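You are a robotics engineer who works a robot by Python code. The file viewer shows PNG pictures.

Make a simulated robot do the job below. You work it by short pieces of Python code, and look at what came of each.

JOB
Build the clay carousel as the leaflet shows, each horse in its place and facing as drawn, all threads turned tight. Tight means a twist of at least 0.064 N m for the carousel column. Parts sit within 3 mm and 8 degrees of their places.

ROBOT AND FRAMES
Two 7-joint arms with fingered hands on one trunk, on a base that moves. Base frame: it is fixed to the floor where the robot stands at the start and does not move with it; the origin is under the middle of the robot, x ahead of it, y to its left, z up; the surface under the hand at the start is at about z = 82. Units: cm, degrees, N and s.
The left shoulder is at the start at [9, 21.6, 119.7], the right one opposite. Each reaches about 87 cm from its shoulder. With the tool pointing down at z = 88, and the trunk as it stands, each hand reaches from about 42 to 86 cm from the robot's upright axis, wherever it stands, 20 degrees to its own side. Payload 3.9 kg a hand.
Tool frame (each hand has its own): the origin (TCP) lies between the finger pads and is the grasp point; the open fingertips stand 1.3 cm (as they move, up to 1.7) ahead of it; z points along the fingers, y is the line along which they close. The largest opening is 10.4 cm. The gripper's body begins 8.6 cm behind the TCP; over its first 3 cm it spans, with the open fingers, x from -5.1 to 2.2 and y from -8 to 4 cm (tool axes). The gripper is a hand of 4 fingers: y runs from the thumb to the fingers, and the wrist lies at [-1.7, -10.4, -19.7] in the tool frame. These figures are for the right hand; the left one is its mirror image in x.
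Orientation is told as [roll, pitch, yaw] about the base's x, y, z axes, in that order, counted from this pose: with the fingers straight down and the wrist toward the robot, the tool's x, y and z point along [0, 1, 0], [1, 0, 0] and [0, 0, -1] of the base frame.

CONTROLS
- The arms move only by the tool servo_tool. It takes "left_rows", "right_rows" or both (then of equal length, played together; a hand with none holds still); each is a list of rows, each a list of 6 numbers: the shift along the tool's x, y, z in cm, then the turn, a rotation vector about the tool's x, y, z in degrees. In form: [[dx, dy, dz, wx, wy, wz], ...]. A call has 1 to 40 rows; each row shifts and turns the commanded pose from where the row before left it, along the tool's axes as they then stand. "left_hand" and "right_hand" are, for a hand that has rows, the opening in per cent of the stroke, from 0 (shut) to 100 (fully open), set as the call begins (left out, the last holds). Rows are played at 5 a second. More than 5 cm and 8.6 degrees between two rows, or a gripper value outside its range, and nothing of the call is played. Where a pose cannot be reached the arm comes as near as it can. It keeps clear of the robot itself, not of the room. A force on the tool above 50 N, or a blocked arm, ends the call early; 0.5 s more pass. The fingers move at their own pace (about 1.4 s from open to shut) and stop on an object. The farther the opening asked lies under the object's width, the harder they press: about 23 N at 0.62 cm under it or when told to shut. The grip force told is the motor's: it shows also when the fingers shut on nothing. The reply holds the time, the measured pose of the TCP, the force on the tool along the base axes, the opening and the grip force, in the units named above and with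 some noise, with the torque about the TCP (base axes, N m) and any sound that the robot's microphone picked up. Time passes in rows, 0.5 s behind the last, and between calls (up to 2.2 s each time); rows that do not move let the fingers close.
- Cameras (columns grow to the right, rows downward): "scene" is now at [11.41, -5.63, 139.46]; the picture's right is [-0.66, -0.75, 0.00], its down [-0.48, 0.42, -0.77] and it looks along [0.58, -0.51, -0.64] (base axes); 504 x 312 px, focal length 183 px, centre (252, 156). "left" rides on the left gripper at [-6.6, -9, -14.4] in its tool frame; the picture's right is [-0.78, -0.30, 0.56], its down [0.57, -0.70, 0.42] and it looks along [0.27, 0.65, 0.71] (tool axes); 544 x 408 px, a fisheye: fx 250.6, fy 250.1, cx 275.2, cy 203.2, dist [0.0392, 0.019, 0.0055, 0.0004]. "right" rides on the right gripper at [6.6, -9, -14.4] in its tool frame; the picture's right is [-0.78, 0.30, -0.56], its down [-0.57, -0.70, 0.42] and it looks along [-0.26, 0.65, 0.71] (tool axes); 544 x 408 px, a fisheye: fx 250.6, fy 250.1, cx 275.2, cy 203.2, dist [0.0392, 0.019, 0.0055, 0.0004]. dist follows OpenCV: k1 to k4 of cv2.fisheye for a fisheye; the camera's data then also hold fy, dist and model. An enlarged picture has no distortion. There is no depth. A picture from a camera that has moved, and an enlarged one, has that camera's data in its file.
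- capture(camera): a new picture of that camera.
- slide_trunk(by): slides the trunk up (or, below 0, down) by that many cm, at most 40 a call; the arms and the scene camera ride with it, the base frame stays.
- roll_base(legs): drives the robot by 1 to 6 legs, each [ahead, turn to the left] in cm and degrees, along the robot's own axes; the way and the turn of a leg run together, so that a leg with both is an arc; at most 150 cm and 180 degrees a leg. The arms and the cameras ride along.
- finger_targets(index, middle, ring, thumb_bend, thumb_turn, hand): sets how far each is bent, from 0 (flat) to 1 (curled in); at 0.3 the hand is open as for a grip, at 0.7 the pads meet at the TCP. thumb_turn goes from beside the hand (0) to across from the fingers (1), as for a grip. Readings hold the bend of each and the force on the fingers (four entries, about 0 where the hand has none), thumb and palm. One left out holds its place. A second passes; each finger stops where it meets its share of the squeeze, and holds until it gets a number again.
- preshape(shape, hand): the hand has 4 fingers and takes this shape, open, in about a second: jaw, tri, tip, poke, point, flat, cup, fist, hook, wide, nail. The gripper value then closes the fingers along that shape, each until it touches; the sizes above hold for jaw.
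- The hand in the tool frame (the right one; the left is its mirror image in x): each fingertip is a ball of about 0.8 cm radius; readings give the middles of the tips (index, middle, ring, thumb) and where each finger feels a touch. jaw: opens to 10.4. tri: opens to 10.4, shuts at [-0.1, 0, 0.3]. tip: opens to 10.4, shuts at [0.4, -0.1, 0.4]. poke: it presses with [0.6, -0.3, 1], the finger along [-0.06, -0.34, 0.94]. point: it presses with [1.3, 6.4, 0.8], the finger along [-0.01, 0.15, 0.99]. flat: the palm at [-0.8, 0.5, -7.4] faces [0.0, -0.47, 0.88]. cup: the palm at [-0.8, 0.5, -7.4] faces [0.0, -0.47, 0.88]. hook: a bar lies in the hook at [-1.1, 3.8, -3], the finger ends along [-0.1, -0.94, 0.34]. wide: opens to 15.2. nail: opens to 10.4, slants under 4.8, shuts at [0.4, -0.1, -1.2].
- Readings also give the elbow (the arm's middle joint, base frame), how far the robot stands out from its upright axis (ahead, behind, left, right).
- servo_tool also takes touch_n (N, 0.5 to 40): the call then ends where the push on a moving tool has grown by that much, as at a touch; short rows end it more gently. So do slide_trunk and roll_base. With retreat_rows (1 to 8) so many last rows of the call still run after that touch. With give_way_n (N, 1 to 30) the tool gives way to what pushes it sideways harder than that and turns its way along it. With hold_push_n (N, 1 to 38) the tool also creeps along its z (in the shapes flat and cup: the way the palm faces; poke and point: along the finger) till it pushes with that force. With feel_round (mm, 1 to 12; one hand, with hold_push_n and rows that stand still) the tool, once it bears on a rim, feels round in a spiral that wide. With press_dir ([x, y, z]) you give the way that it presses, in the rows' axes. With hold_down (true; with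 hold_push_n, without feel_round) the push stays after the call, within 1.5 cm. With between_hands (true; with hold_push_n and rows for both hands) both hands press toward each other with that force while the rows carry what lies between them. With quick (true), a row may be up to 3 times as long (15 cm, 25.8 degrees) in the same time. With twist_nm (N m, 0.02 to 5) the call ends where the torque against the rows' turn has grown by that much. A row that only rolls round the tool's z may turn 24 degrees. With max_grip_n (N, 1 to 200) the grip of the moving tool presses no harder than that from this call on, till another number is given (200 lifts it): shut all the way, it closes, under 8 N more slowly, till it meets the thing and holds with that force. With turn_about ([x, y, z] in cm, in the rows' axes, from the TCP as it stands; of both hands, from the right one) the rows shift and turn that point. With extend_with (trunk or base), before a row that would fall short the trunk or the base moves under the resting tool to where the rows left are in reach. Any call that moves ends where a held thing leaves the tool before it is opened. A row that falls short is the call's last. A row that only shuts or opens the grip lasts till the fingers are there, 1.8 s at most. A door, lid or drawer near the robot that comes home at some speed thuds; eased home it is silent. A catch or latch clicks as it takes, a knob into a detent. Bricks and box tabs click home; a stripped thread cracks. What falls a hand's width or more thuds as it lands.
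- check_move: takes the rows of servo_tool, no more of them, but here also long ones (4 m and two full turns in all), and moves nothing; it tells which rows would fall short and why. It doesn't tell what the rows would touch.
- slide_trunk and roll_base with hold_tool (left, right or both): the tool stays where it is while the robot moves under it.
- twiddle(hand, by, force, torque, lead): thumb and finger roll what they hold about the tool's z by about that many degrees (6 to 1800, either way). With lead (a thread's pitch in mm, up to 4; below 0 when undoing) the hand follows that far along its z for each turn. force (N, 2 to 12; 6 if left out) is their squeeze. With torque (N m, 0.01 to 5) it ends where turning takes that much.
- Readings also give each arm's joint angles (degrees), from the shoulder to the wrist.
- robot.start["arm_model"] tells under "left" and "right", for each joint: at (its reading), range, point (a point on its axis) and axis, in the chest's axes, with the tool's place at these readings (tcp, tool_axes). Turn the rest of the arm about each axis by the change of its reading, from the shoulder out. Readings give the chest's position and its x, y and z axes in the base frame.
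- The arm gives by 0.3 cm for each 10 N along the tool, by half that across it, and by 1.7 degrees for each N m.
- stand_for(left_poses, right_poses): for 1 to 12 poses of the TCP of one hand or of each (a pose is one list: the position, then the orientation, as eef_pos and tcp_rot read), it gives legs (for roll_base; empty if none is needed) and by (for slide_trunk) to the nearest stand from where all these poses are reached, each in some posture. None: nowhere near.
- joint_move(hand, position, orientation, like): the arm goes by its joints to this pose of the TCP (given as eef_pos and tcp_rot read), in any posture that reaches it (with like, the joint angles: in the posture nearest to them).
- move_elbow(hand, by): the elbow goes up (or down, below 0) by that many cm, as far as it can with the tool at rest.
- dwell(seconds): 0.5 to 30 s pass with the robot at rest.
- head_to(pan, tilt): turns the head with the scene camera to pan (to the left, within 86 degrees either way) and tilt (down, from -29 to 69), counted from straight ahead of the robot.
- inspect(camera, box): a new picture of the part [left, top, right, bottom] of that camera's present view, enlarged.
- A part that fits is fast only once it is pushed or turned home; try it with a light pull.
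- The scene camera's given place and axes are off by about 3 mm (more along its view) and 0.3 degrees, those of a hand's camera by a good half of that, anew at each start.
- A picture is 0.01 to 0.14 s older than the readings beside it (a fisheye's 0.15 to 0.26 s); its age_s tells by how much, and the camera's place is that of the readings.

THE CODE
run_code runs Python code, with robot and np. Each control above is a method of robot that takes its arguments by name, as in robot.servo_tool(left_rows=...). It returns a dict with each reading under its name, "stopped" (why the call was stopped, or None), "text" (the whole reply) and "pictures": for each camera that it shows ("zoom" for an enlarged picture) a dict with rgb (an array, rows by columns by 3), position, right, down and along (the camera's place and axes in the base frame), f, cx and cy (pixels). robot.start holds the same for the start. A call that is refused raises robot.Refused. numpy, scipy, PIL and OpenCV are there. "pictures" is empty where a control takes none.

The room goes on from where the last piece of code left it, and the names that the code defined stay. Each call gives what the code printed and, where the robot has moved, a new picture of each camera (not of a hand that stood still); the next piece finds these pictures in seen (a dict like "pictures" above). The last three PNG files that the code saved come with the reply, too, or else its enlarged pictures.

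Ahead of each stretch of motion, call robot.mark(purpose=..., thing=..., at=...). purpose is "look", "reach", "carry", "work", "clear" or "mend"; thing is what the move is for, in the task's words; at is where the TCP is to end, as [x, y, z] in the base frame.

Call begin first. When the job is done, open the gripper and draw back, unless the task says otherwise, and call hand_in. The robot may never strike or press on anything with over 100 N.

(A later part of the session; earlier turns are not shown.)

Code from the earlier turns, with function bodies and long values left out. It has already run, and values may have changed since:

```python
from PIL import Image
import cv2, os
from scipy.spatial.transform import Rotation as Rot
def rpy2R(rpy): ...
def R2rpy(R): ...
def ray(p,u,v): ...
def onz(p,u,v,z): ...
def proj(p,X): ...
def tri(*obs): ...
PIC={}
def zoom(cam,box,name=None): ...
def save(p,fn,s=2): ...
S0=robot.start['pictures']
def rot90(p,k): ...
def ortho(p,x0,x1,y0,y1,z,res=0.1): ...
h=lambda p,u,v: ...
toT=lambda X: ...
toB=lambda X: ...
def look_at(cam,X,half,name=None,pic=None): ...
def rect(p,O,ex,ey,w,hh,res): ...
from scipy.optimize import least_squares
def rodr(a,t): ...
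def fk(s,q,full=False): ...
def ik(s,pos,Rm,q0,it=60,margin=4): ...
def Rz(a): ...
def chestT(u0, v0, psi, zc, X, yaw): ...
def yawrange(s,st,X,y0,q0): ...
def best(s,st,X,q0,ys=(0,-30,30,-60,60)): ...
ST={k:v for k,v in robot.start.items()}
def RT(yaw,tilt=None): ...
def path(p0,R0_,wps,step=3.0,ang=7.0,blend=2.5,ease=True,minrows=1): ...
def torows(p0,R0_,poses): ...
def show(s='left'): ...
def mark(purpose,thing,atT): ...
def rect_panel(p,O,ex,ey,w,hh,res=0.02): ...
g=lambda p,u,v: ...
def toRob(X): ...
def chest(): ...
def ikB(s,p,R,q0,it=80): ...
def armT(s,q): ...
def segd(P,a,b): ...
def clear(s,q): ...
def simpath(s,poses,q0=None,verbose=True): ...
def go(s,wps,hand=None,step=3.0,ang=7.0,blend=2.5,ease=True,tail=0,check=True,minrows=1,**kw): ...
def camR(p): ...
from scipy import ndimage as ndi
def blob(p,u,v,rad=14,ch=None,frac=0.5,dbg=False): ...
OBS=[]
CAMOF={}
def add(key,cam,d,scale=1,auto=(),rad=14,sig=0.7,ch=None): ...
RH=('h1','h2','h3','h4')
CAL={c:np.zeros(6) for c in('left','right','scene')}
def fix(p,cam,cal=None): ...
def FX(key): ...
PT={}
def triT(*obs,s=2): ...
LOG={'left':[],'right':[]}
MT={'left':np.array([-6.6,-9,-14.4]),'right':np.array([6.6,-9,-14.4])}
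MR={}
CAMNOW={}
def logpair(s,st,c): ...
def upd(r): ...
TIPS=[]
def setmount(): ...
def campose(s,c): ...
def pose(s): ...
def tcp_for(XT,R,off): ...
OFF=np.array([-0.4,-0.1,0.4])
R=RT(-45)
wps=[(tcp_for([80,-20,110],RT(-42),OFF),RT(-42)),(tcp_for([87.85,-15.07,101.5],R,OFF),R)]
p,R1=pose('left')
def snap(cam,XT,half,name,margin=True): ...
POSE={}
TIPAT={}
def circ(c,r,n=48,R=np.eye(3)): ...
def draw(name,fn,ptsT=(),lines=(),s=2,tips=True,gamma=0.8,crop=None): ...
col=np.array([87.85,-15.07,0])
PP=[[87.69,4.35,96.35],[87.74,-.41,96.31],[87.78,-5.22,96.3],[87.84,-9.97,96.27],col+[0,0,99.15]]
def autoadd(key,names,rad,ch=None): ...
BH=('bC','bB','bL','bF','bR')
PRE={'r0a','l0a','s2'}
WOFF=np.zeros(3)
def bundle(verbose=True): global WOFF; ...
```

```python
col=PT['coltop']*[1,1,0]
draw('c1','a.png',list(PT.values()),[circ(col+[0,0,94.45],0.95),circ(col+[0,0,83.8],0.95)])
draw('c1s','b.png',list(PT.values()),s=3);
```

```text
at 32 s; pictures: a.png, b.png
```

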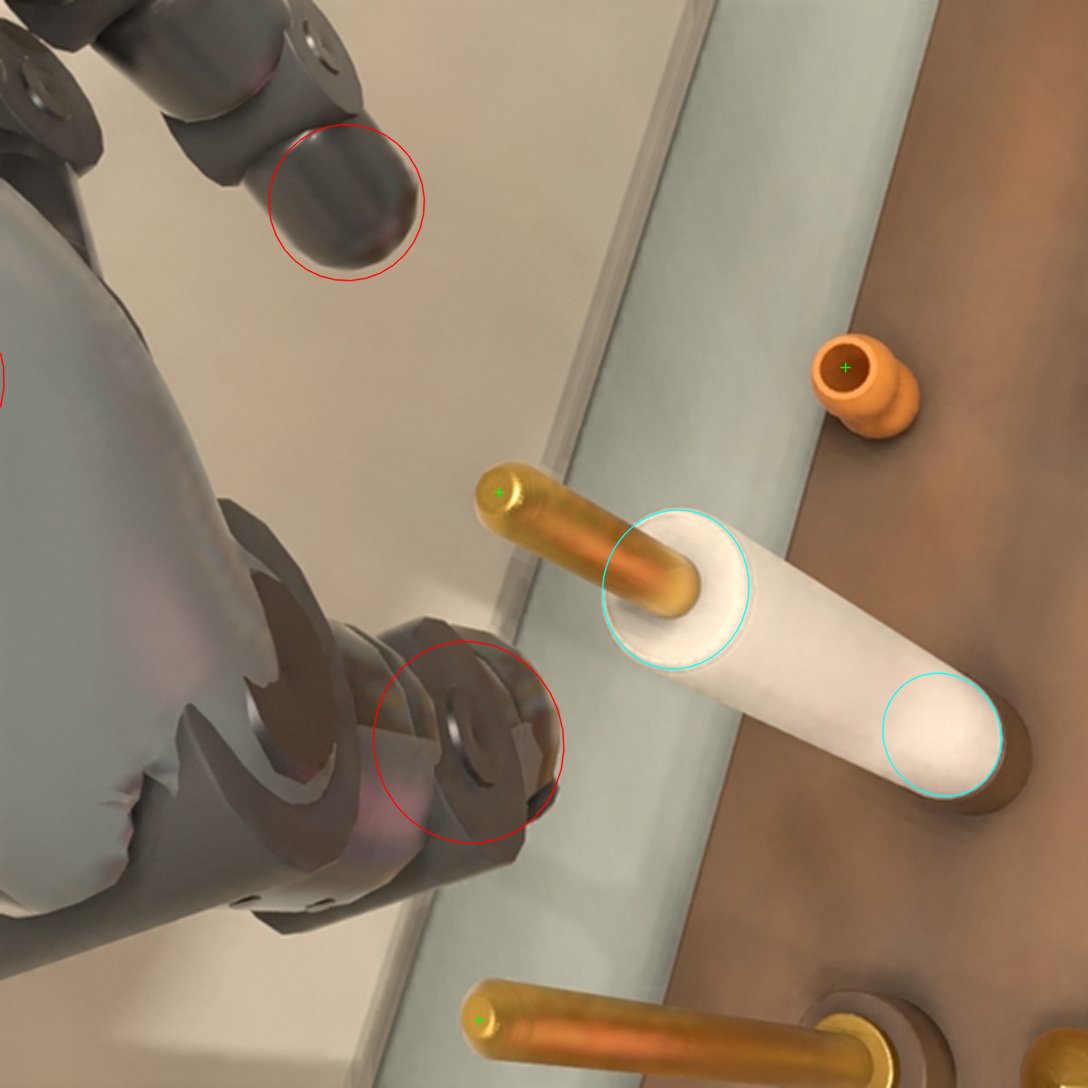

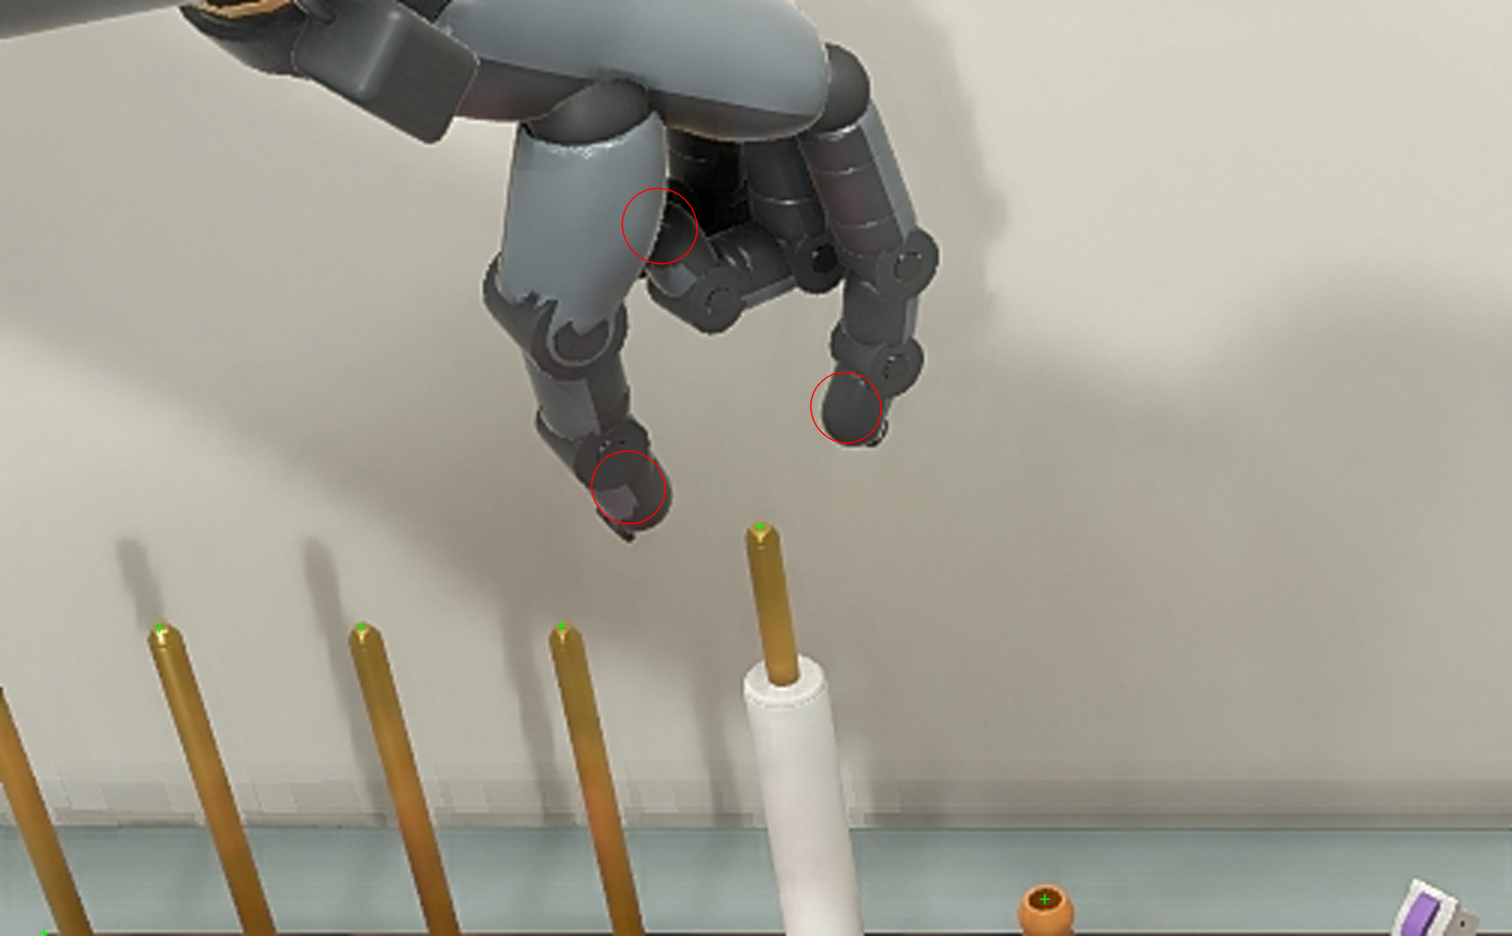

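```python
oR,RR=pose('right'); tR=np.array(ST['right_fingertips']); 
ims=[]
for nm,cam,X,hf in [('t_rr','right',oR+RR@tR[0],45),('t_rs','scene',oR+RR@tR[0]*0.2,42),('t_rl','left',oR+RR@tR[0]*0.2,45)]:
    snap(cam,toT(X),hf,nm); POSE[nm]=(oR,RR); TIPAT[nm]=tR
draw('t_rr','a.png',s=2);draw('t_rs','b.png',s=3);draw('t_rl','c.png',s=2);
```

```text
at 32 s; pictures: a.png, b.png, c.png
```

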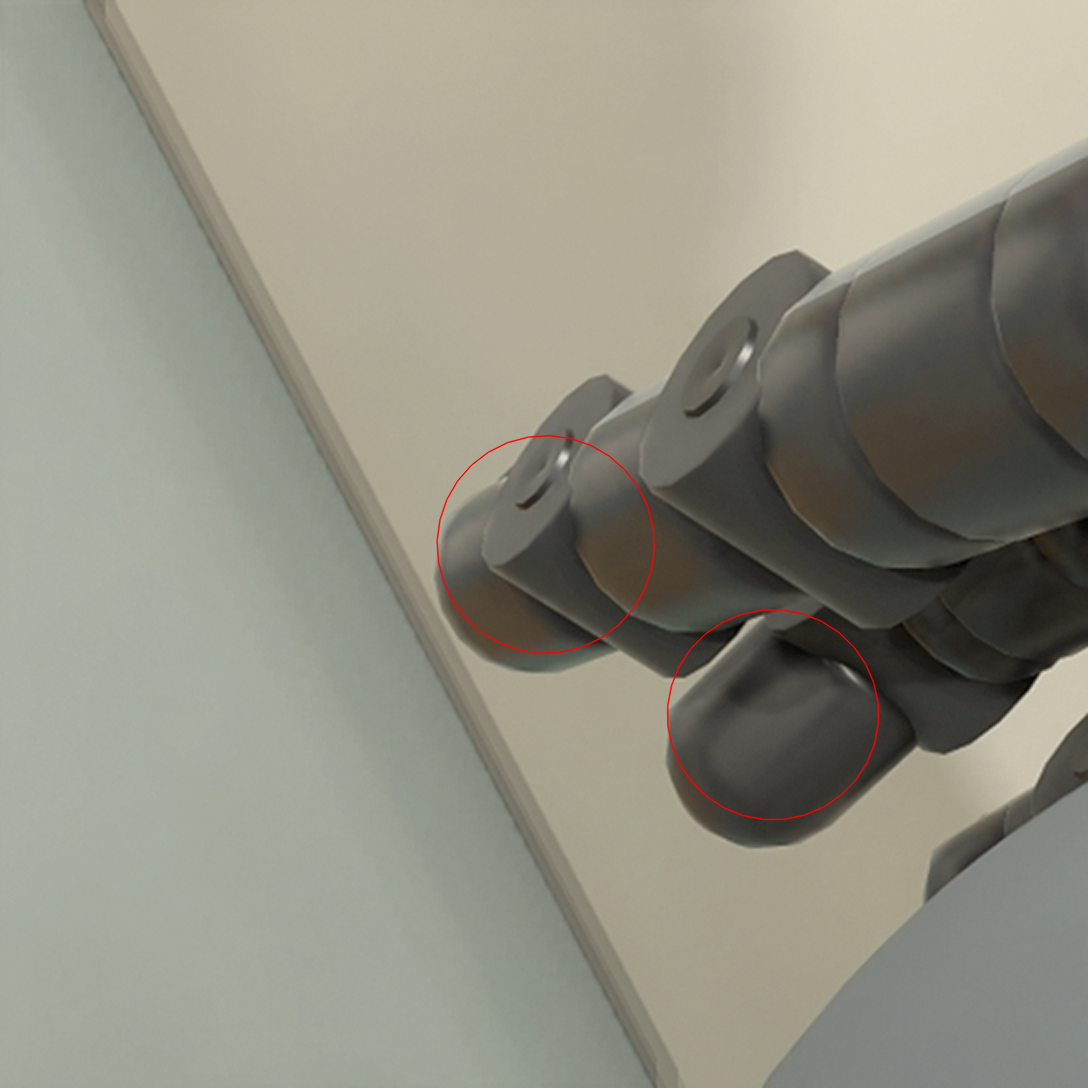

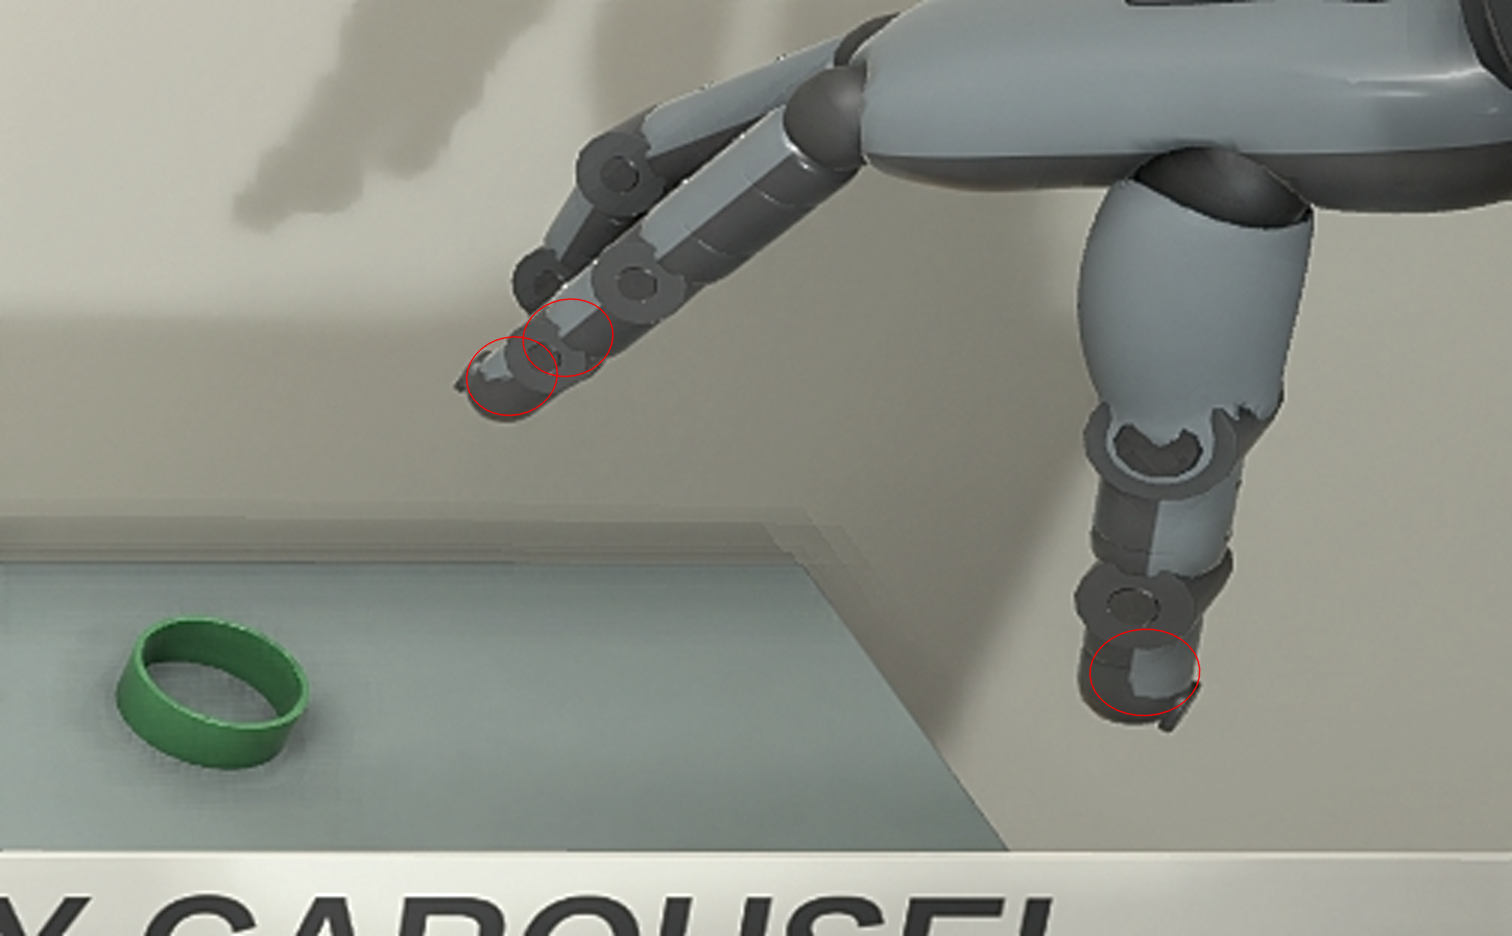

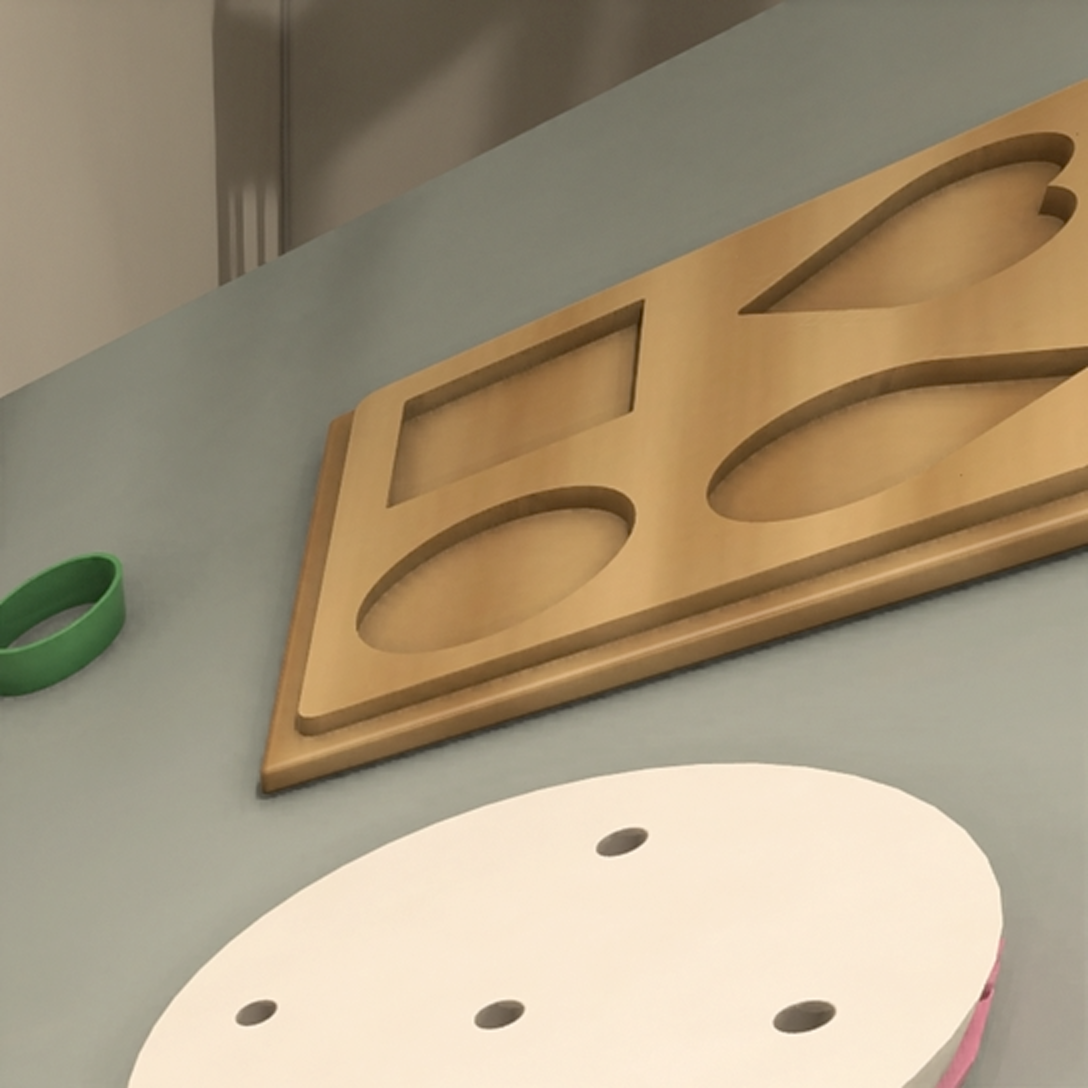

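```python
KN=[]
def addtip(key,i,u,v,s):
    o,R=POSE[key]; t=TIPAT[key][i]+np.array([0,0.07 if i==3 else -0.07,0.07]); X=o+R@t
    p=PIC[key]; KN.append((key,X,u/s,v/s,0.06*p['f']/((X-p['position'])@p['along'])))
addtip('c1',0,340,192,2); addtip('c1s',0,852,409,3); addtip('c1s',3,638,492,3)
addtip('t_rr',0,538,566,2); addtip('t_rr',1,767,742,2); addtip('t_rs',0,508,384,3); addtip('t_rs',3,1133,680,3)
import inspect as _i
def bundle(verbose=True):
    global WOFF
    names=sorted({o[1] for o in OBS if sum(1 for k in OBS if k[1]==o[1])>1}); ob=[o for o in OBS if o[1] in names]
    X0=np.array([tri(*[(FX(k),u,v) for k,m,u,v,s in ob if m==n])[0] for n in names]); cams=['left','right','scene']
    keys=sorted({o[0] for o in ob}); grp={k:[o for o in ob if o[0]==k] for k in keys}
    idx={k:[names.index(o[1]) for o in grp[k]] for k in keys}
    def res(x):
        cal={c:x[6*i:6*i+6] for i,c in enumerate(cams)}; X=x[21:].reshape(-1,3); r=[]
        for k in keys:
            g=grp[k]; Xk=X[idx[k]]
            if k in PRE: Xk=Xk@Rz(x[20]).T+[x[18],x[19],0]
            uv=np.atleast_2d(proj(fix(PIC[k],CAMOF[k],cal),Xk))
            r.append(((uv-[[o[2],o[3]] for o in g])/np.array([o[4] for o in g])[:,None]).ravel())
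        r.append(x[:12]/np.tile([.15,.15,.3,.18,.18,.18],2)); r.append(x[12:18]/[.3,.3,.6,.3,.3,.3]); r.append(x[18:21]/0.03)
        for k,Xk,u,v,s in KN: r.append((proj(fix(PIC[k],CAMOF[k],cal),Xk)-[u,v])/s)
        return np.concatenate(r)
    sol=least_squares(res,np.r_[np.concatenate([CAL[c] for c in cams]),WOFF,X0.ravel()],loss='soft_l1',f_scale=2)
    sd=np.sqrt(np.diag(np.linalg.inv(sol.jac.T@sol.jac))); WOFF=sol.x[18:21]
    for i,c in enumerate(cams):
        CAL[c]=sol.x[6*i:6*i+6]
        print(c,CAL[c].round(3).tolist(),'sd',sd[6*i:6*i+6].round(2))
    print('pre-drive offset',WOFF,'tips',sol.fun[-2*len(KN):].round(1))
    for i,n in enumerate(names): PT[n]=toT(sol.x[21+3*i:24+3*i])
    r=sol.fun;i=0;out=[]
    for k in keys:
        n=len(grp[k]); rr=r[i:i+2*n].reshape(-1,2)*np.array([o[4] for o in grp[k]])[:,None]; i+=2*n
        out.append('%s %.2f'%(k,np.sqrt((rr**2).mean())))
    if verbose: print(out)
OBS[:]=[o for o in OBS if not (o[0]=='r0a' and o[1] in('or2','bh'))]
bundle(); print({n:PT[n].round(2).tolist() for n in PT})
```

```text
left [-0.131, -0.022, 0.342, 0.053, 0.0, 0.011] sd [0.03 0.03 0.04 0.02 0.03 0.02]
right [0.089, 0.166, -0.151, 0.145, -0.448, 0.167] sd [0.03 0.03 0.04 0.02 0.02 0.02]
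scene [0.118, 0.02, -0.323, -0.447, 0.155, -0.009] sd [0.1  0.09 0.04 0.06 0.06 0.03]
pre-drive offset [-0.03  0.02 -0.04] tips [ 2.3  2.9 -2.2  1.6 -1.5 -0.7 -0.5 -0.7 -0.7 -1.5  1.5 -0.1  1.  -1.2]
['base_l2 0.24', 'base_r3 0.23', 'base_r4 0.12', 'base_s2 0.08', 'c1 0.13', 'c1b 0.18', 'c1r 0.18', 'c1s 0.30', 'c1w 0.38', 'l0a 0.39', 'parts_l2 0.35', 'parts_l2b 0.46', 'parts_r3 0.64', 'parts_r4 0.60', 'parts_s2 0.30', 'r0a 0.57', 's2 0.07']
{'bB': [82.36, -50.45, 84.24], 'bC': [77.49, -48.61, 84.25], 'bF': [72.62, -46.78, 84.27], 'bL': [79.33, -43.74, 84.24], 'bR': [75.66, -53.49, 84.26], 'bh': [84.24, -21.48, 85.83], 'corBL': [92.08, 7.36, 82.32], 'corBR': [92.1, -36.61, 82.47], 'corFL': [62.08, 7.13, 82.6], 'corFR': [62.25, -36.7, 82.36], 'drum': [71.68, -29.2, 88.45], 'h1': [68.03, -6.6, 83.81], 'h2': [75.38, -6.56, 83.75], 'h3': [75.42, -13.93, 83.76], 'h4': [68.06, -13.96, 83.79], 'or1': [67.06, -19.34, 84.75], 'or2': [91.09, -20.58, 84.64], 'peg1': [81.12, -0.39, 83.47], 'peg2': [81.16, -10.03, 83.51], 'ph': [65.97, -27.58, 85.8], 'pu1': [81.04, 4.35, 86.89], 'pu2': [81.14, -5.23, 86.88], 'roofc': [71.76, -10.26, 86.67], 'wh': [86.68, -29.8, 85.84], 'yh': [73.35, 1.65, 85.86], 'coltop': [88.22, -15.14, 99.0], 'p1top': [88.08, 4.38, 96.08], 'p2top': [88.11, -0.44, 96.07], 'p3top': [88.16, -5.24, 96.08], 'p4top': [88.23, -10.01, 96.05]}
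at 32 s; pictures: none, as the robot has not moved
```

```python
OFF=np.array([-0.41,-0.15,0.4]); R=RT(-45)
mark('reach','carousel column',[88.2,-15.1,93.9])
r=go('left',[(tcp_for([88.22,-15.14,99.5],R,OFF),R),(tcp_for([88.22,-15.14,93.5],R,OFF),R)],step=1.6,blend=1)
o,Rn=pose('left'); print('pinch point',toT(o+Rn@OFF))
def grip(pct,rows=1,**kw):
    r=upd(robot.servo_tool(left_rows=[[0.]*6]*rows,left_hand=float(pct),**kw)); show('left'); print(ST['left_fingertips'],ST['left_finger forces'])
    ex=[l for l in r['text'].split('\n') if not any(l.startswith(k) for k in ('clock','left_','right_','trunk','robot x','stands','chest','head','left joints','stops so'))]
    if ex: print(ex)
    return r
r=grip(0,max_grip_n=12)
snap('left',[88.2,-15.1,90],60,'c2'); snap('scene',[88.2,-15.1,92],42,'c2s'); snap('right',[88.2,-15.1,90],45,'c2r')
col=np.array([88.22,-15.14,0]); L=[circ(col+[0,0,94.5],0.97),circ(col+[0,0,83.85],0.97)]
draw('c2','a.png',list(PT.values()),L);draw('c2s','b.png',list(PT.values()),L,s=2);draw('c2r','c.png',list(PT.values()),L,s=1.5);
```

```text
left t=34.0 T [ 88.69 -14.95  94.01] rpyT [  0.46  -0.03 -45.18] w 3.93 gf 0.1 F [-0.3, 0.9, 0.3] M [0.0, 0.0, -0.01] stop: None
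["left joints allow a turn about the tool's z of: [60.0, -160.0]", 'stops so far: 1']
pinch point [ 88.29 -15.13  93.61]
left t=35.7 T [ 88.46 -14.97  94.05] rpyT [  0.51  -0.03 -45.16] w 1.6 gf 12.2 F [-0.4, 0.1, -0.2] M [-0.06, 0.0, 0.0] stop: None
[[-0.78, 1.33, 0.33], [1.19, -0.28, -5.07], [3.02, -0.74, -5.92], [0.24, -1.61, 0.24]] [11.2, 0.0, 0.0, 0.0, 10.8, 0.1]
at 36 s; pictures: scene, left, a.png, b.png, c.png
```

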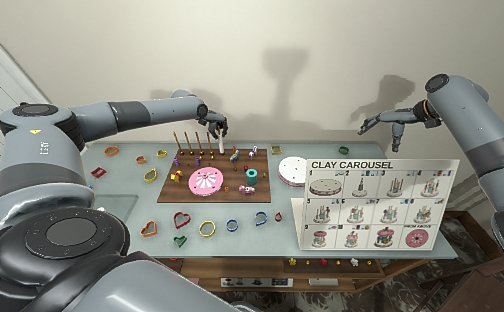

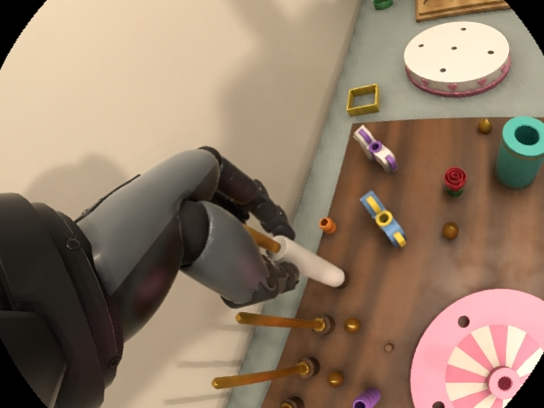

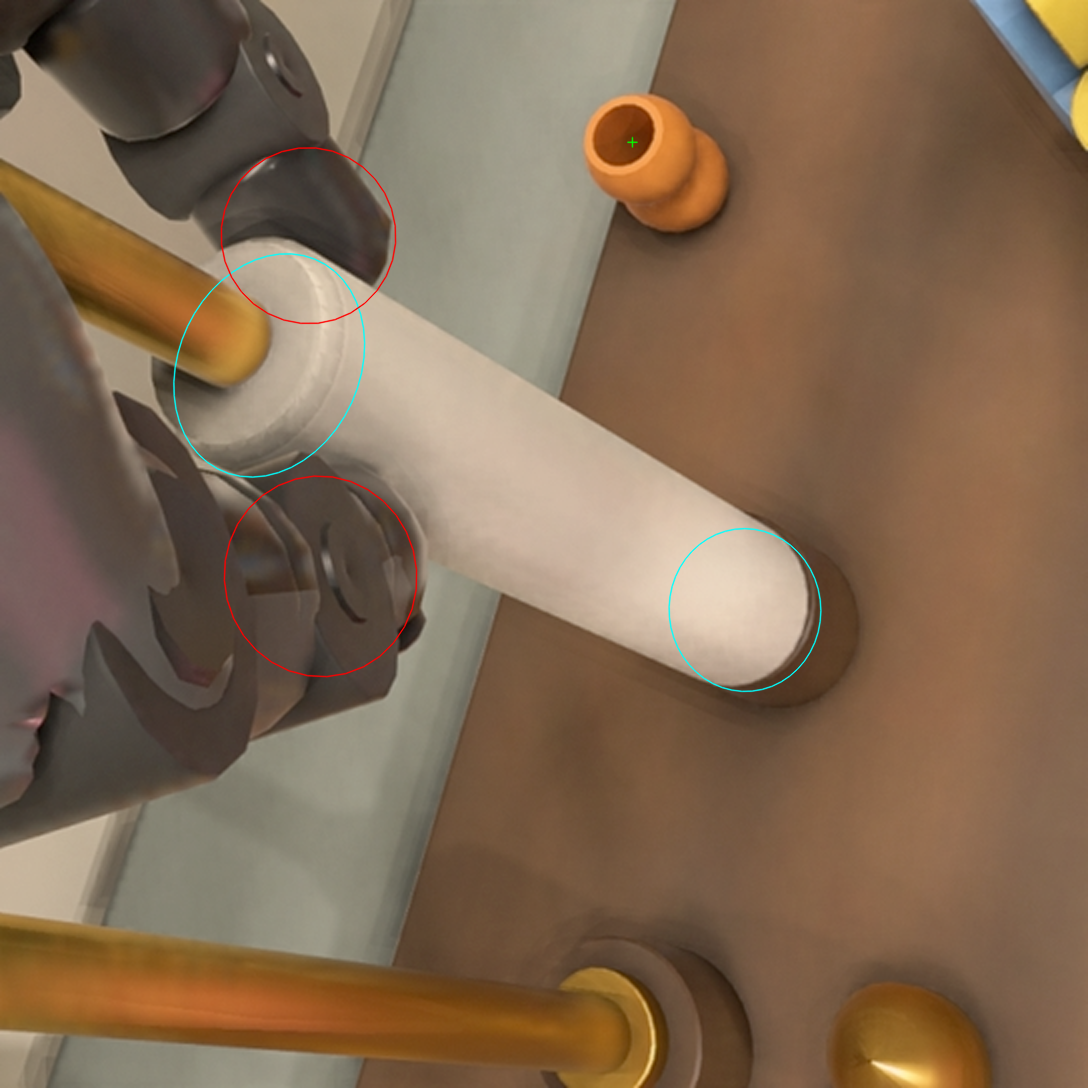

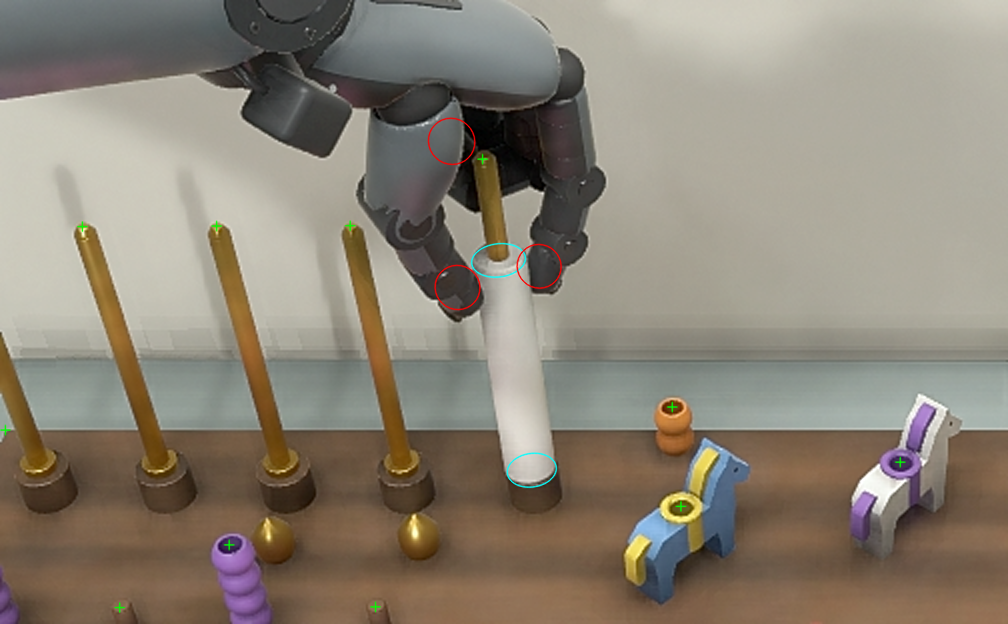

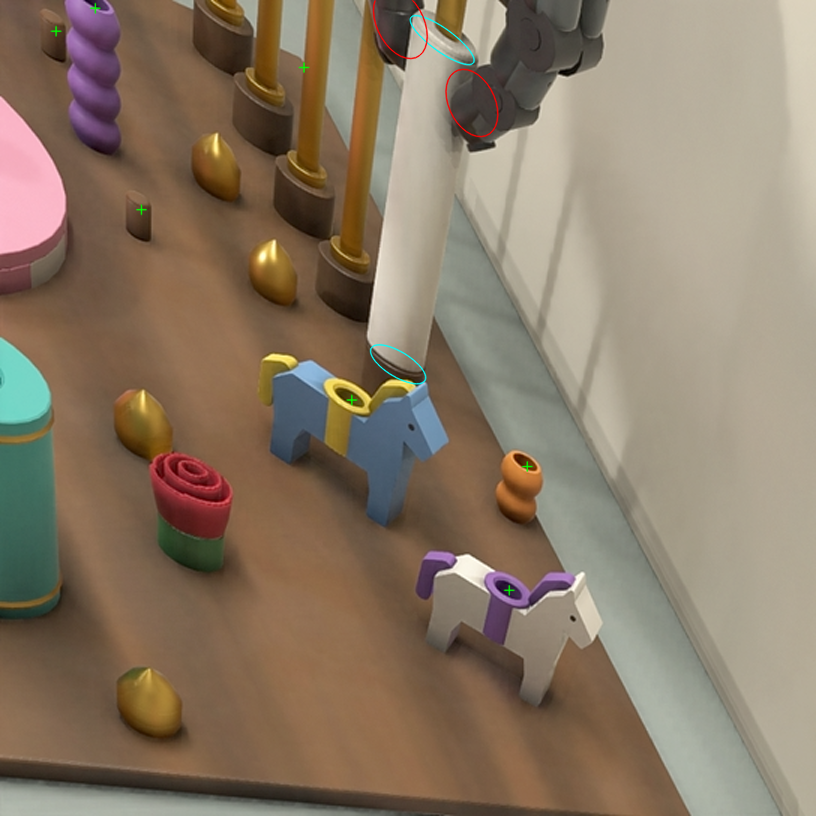

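```python
o,Rn=pose('left')
OFFc=np.array([-0.28,-0.13,0.3]); R=RT(-75); bC=PT['bC']
mark('carry','carousel column',[77.5,-48.6,96.6])
up=o+[0,0,2.0]; up2=o+[0,0,8.5]
wps=[(up,Rn),(up2,Rn),(tcp_for([bC[0],bC[1],102],R,OFFc),R),(tcp_for([bC[0],bC[1],96.4],R,OFFc),R)]
ps=path(o,Rn,wps[1:],step=2.6,blend=3.5); simpath('left',ps)
def play(ps,hand=None,tail=0,check=True,s='left',**kw):
    p,R=pose(s); rows=torows(p,R,ps)+[[0.]*6]*tail
    assert len(rows)<=40,len(rows)
    if check:
        t=robot.check_move(**{s+'_rows':rows})['text']
        if not t.startswith('every row'): print(t); raise RuntimeError('short')
    a={s+'_rows':rows}
    if hand is not None: a[s+'_hand']=float(hand)
    r=upd(robot.servo_tool(**a,**kw)); show(s)
    ex=[l for l in r['text'].split('\n') if not any(l.startswith(k) for k in ('clock','left_','right_','trunk','robot x','stands','chest','head','left joints','right joints','stops so'))]
    if ex: print(ex)
    return r
ps=[(o+[0,0,z],Rn) for z in (0.4,1.0,1.9)]+path(o+[0,0,1.9],Rn,wps[1:],step=2.6,blend=3.5)
r=play(ps,tail=1)
snap('left',bC+[0,0,5],60,'c3'); snap('scene',bC+[0,0,6],42,'c3s'); snap('right',bC+[0,0,5],55,'c3r')
L=[[bC,bC+[0,0,17]]]
draw('c3','a.png',list(PT.values()),L);draw('c3s','b.png',list(PT.values()),L,s=2);draw('c3r','c.png',list(PT.values()),L,s=2);
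```

```text
ikerr 0.01 {'up': 30.5, 'fore': 7.9, 'wr': 8.4, 'hand': 12.7, 'cam': 6.4, 'fing': 14.4} q [ 70.  48. -71.  85.  84. -47.  -1.]
left t=41.0 T [ 77.86 -48.8   96.66] rpyT [ -0.23  -0.05 -74.8 ] w 1.43 gf 11.7 F [-0.7, 0.3, -0.7] M [-0.02, -0.03, 0.02] stop: None
at 41 s; pictures: scene, left, a.png, b.png, c.png
```

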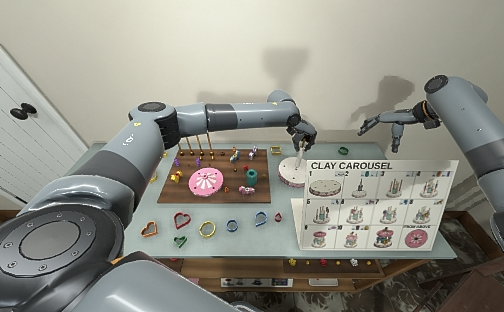

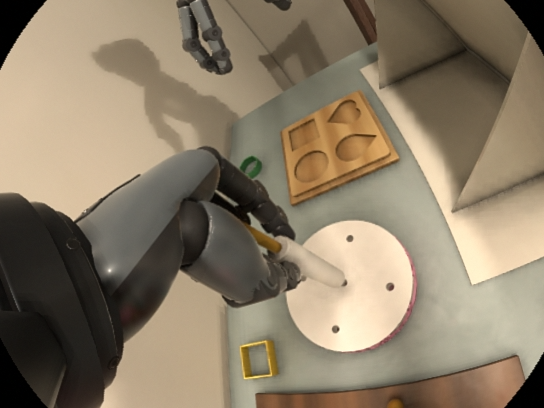

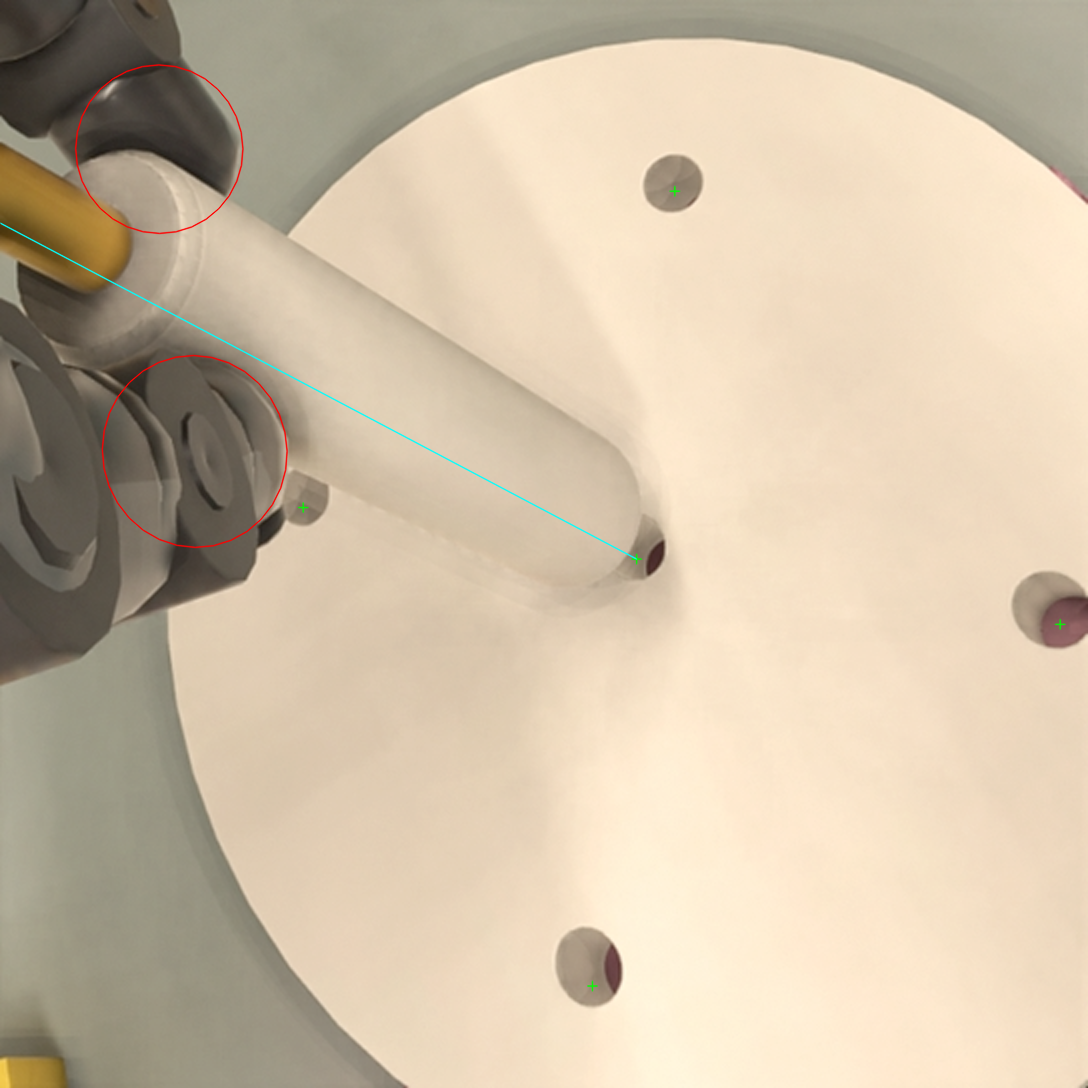

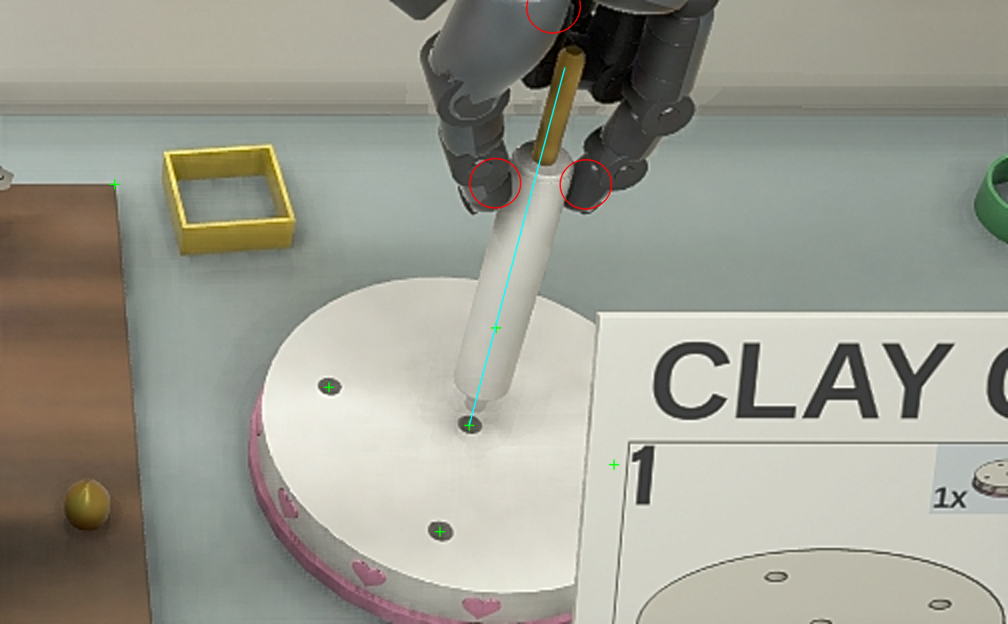

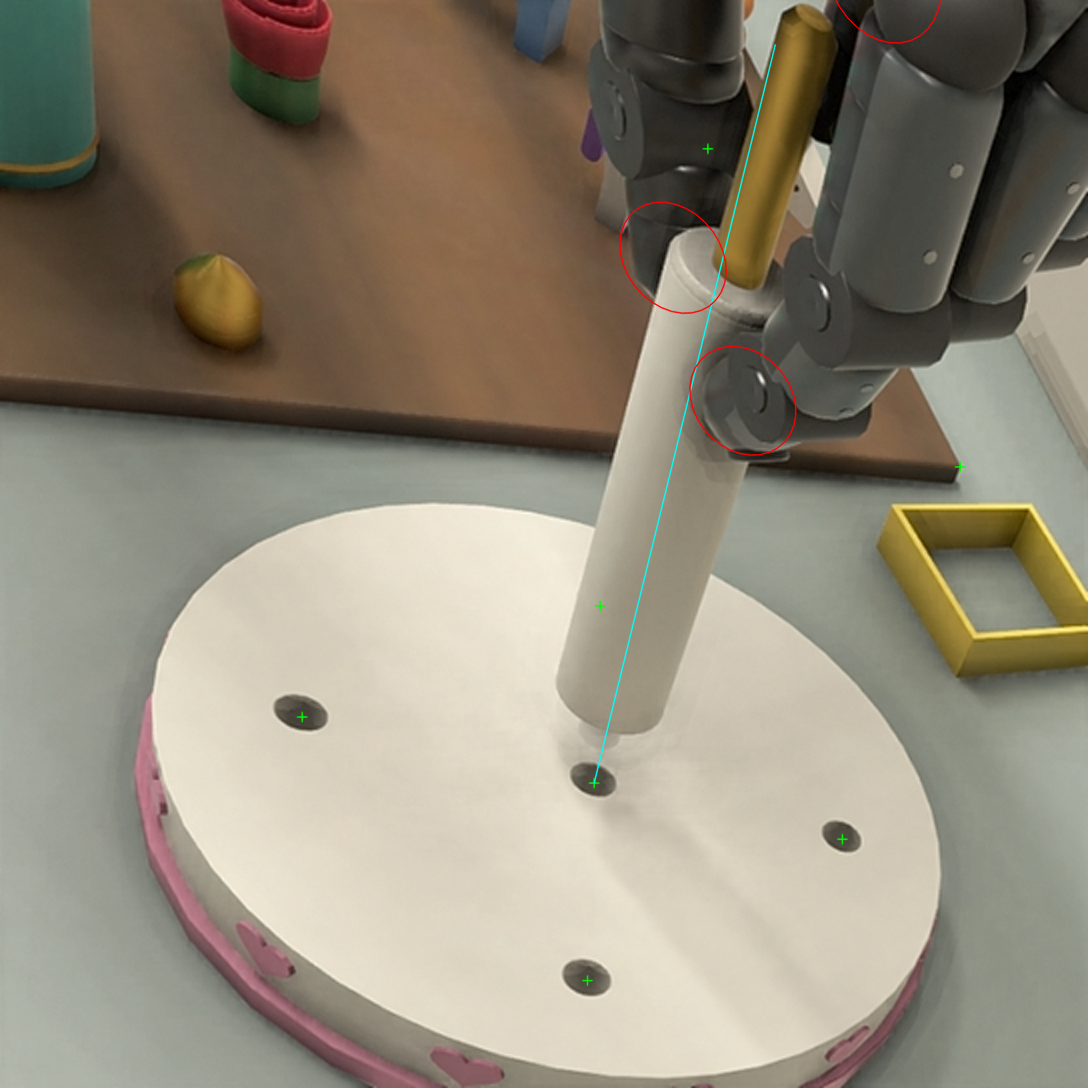

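```python
add('c3','left',dict(bR=(673,183),bL=(589,966)),2,'all',28)
add('c3','left',dict(bF=(1052,610)),2)
add('c3r','right',dict(bF=(301,712),bC=(593,779),bB=(841,836),bR=(586,977)),2,'all',18)
add('c3s','scene',dict(bL=(329,386),bF=(440,531),bC=(469,424)),2,'all',9)
add('c2','left',dict(or2=(623,133)),2)
for k in ('c2','c3','c3r','c2r','base_r4','c2s','c3s','c1s','base_s2'): print(k,PIC[k]['position'],PIC[k]['along'].round(4).tolist(),PIC[k]['age_s'])
bundle(); print({n:PT[n].round(2).tolist() for n in PT if n[0]=='b'})
```

```text
c2 [ 64.46 -44.76 108.39] [0.4757, -0.5174, -0.7113] 0.242
c3 [ 45.03 -67.14 111.08] [0.1483, -0.6839, -0.7143] 0.235
c3r [ 26.82 -93.66 117.48] [0.6828, -0.1469, -0.7157] 0.23
c2r [ 26.81 -93.64 117.48] [0.6827, -0.1469, -0.7158] 0.204
base_r4 [ 26.82 -93.64 117.45] [0.6824, -0.1465, -0.7162] 0.206
c2s [ 11.07 -37.39 144.63] [0.6423, -0.2966, -0.7067] 0.129
c3s [ 11.07 -37.42 144.97] [0.6424, -0.2964, -0.7067] 0.123
c1s [ 11.07 -37.38 144.63] [0.6423, -0.2966, -0.7067] 0.106
base_s2 [ 11.04 -37.39 144.69] [0.6425, -0.2966, -0.7066] 0.123
left [-0.01, 0.052, 0.123, 0.1, -0.159, -0.052] sd [0.02 0.03 0.04 0.02 0.03 0.02]
right [0.101, 0.24, -0.257, 0.255, -0.484, 0.153] sd [0.02 0.03 0.04 0.03 0.02 0.02]
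scene [-0.052, 0.2, -0.48, -0.338, 0.248, -0.024] sd [0.08 0.08 0.04 0.06 0.06 0.02]
pre-drive offset [-0.01 -0.02 -0.04] tips [ 1.1  1.6 -0.9  1.5 -0.  -1.  -0.4 -1.1 -0.9 -2.   0.2 -0.3 -1.  -1.9]
['base_l2 0.53', 'base_r3 0.23', 'base_r4 0.49', 'base_s2 0.16', 'c1 1.02', 'c1b 0.32', 'c1r 0.30', 'c1s 0.57', 'c1w 0.41', 'c2 1.90', 'c3 1.64', 'c3r 0.81', 'c3s 0.22', 'l0a 0.60', 'parts_l2 0.45', 'parts_l2b 0.56', 'parts_r3 0.69', 'parts_r4 0.59', 'parts_s2 0.34', 'r0a 0.56', 's2 0.10']
{'bB': [82.26, -50.43, 84.32], 'bC': [77.4, -48.59, 84.33], 'bF': [72.52, -46.76, 84.33], 'bL': [79.22, -43.73, 84.31], 'bR': [75.56, -53.47, 84.33], 'bh': [84.1, -21.45, 85.95]}
at 41 s; pictures: none, as the robot has not moved
```

```python
LOC={}
def FX(key):
    p=fix(PIC[key],CAMOF[key])
    return fix(p,'x',{'x':LOC[key]}) if key in LOC else p
def register(key,d,sig=0.3):
    """d: list of (table point, u, v) in 1x pixels"""
    p=fix(PIC[key],CAMOF[key]); X=toB(np.array([a for a,_,_ in d])); uv=np.array([[u,v] for _,u,v in d])
    f=lambda x:np.r_[((np.atleast_2d(proj(fix(p,'x',{'x':x}),X))-uv)/sig).ravel(),x/[.12,.12,.12,.1,.1,.1]]
    s=least_squares(f,np.zeros(6),loss='soft_l1',f_scale=2); LOC[key]=s.x
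    print(key,'reg',s.x.round(2),'res px',(s.fun[:-6]*sig).round(1))
def regholes(key,names,ch=None,extra=()):
    LOC.pop(key,None); p=FX(key); d=list(extra); H,W=p['rgb'].shape[:2]
    for n in names:
        X=toB(PT[n]); uv=proj(p,X); rad=0.42*p['f']/((X-p['position'])@p['along'])*1.45+4
        if rad<uv[0]<W-rad and rad<uv[1]<H-rad:
            b=blob(PIC[key],*uv,rad,ch); d.append((PT[n],b[0],b[1]))
    register(key,d)
def samp(im,uv): return np.stack([ndi.map_coordinates(im[...,c],[uv[...,1]-.5,uv[...,0]-.5],order=1,mode='nearest') for c in range(3)],-1)
def edges(key,A,B,r,ts,search=0.35):
    p=FX(key); im=ndi.gaussian_filter(np.array(p['rgb'],float),(0.7,0.7,0)); A=toB(A);B=toB(B); ax=(B-A)/np.linalg.norm(B-A); out=[]
    H,W=im.shape[:2]
    ds=np.arange(-r-search-0.1,r+search+0.1,0.005)
    for t in ts:
        c=A+(B-A)*t; n=np.cross(ax,c-p['position']); n/=np.linalg.norm(n)
        g=0
        for dt in (-0.12,0,0.12):
            uv=proj(p,c+ax*dt+ds[:,None]*n); g=g+samp(im,uv)
        if uv.min()<1 or uv[:,0].max()>W-1 or uv[:,1].max()>H-1: continue
        g=np.linalg.norm(np.gradient(g,axis=0),axis=1); best=None
        for w in r*np.linspace(0.9,1.1,9):
            sh=np.arange(-search,search,0.005); sc=np.sqrt(np.interp(sh-w,ds,g)*np.interp(sh+w,ds,g)); i=sc.argmax()
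            if best is None or sc[i]>best[0]: best=(sc[i],sh[i],w)
        out.append((p['position'],c+best[1]*n,best[2],proj(p,c+(best[1]-best[2])*n),proj(p,c+(best[1]+best[2])*n)))
    return out
EDG={}
def fitaxis(A,B,specs,search=0.35,prior=1.0):
    """specs: (key, radius, z from, z to); A,B table points, low and high; their z stay"""
    A=np.array(A,float);B=np.array(B,float);A0=A.copy();B0=B.copy()
    for it,se in enumerate((search,0.15)):
        E=[]
        for k in {s[0] for s in specs}: EDG[k]=[]
        for k,r,z0,z1 in specs:
            e=edges(k,A,B,r,(np.linspace(z0,z1,max(3,int(abs(z1-z0)/0.4)))-A[2])/(B[2]-A[2]),se); E+=e; EDG[k]+=e
        def f(x):
            a=toB(A0+[x[0],x[1],0]);b=toB(B0+[x[2],x[3],0]); r=[]
            for o,c,*_ in E:
                n=np.cross(b-a,c-o); r.append((c-a)@n/np.linalg.norm(n)/0.02)
            return np.r_[r,x/prior]
        s=least_squares(f,np.r_[(A-A0)[:2],(B-B0)[:2]],loss='cauchy'); A=A0+[s.x[0],s.x[1],0];B=B0+[s.x[2],s.x[3],0]
    rr=s.fun[:-4]*0.02; i=0
    for k in dict.fromkeys(sp[0] for sp in specs):
        n=len(EDG[k]); 
        if n: print(' ',k,n,'res med %.3f mad %.3f'%(np.median(rr[i:i+n]),np.median(np.abs(rr[i:i+n]))),'r %.2f'%np.median([e[2] for e in EDG[k]]))
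        i+=n
    d=B-A; print('axis low',A,'high',B,'lean deg',np.degrees(d[:2]/d[2]))
    return A,B
def drawe(key,fn,s=2,**kw):
    im=draw(key,None,s=s,**kw)
    for e in EDG.get(key,[]):
        for u in e[3:5]: cv2.circle(im,tuple(int(x) for x in np.round(u*s-0.5)),2,(255,0,255),-1)
    if fn: Image.fromarray(im).save(fn)
    return im
regholes('c3',['bR','bL'],extra=[(PT['bF'],526,305)]); regholes('c3r',['bF','bB','bR','bC']); regholes('c3s',['bL','bF','bC'])
bC=PT['bC']
A,B=fitaxis(bC+[0,0,1],bC+[0.3,-0.2,17],[('c3',0.97,87,92.5),('c3',0.35,97.6,98.4),('c3r',0.97,87,93.5),('c3r',0.35,98,101),('c3s',0.97,87,94),('c3s',0.35,98.3,101)])
print('hole',bC)
ln=[[A,B]]+[circ(A+(B-A)*(z-A[2])/16,r_) for z,r_ in ((85.3,0.33),(86.3,0.97),(97.2,0.97))]
drawe('c3','a.png',lines=ln,tips=False);drawe('c3s','b.png',lines=ln,tips=False,s=3);drawe('c3r','c.png',lines=ln,tips=False);
```

```text
c3 reg [-0.04 -0.01 -0.19  0.02 -0.04 -0.03] res px [ 0.2  0.2 -0.3 -0.1  0.1 -0.1]
c3r reg [-0.04  0.01  0.05 -0.    0.04 -0.05] res px [ 0.   0.2  0.1 -0.1 -0.2 -0.2  0.   0.1]
c3s reg [ 0.    0.    0.03 -0.01 -0.01 -0.01] res px [ 0.1  0.1  0.  -0.1 -0.1  0. ]
  c3 15 res med -0.021 mad 0.021 r 0.99
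  c3r 23 res med -0.003 mad 0.004 r 0.99
  c3s 23 res med 0.009 mad 0.010 r 0.99
axis low [ 77.28 -48.56  85.33] high [ 77.69 -48.83 101.33] lean deg [ 1.45 -0.97]
hole [ 77.4  -48.59  84.33]
at 41 s; pictures: a.png, b.png, c.png
```

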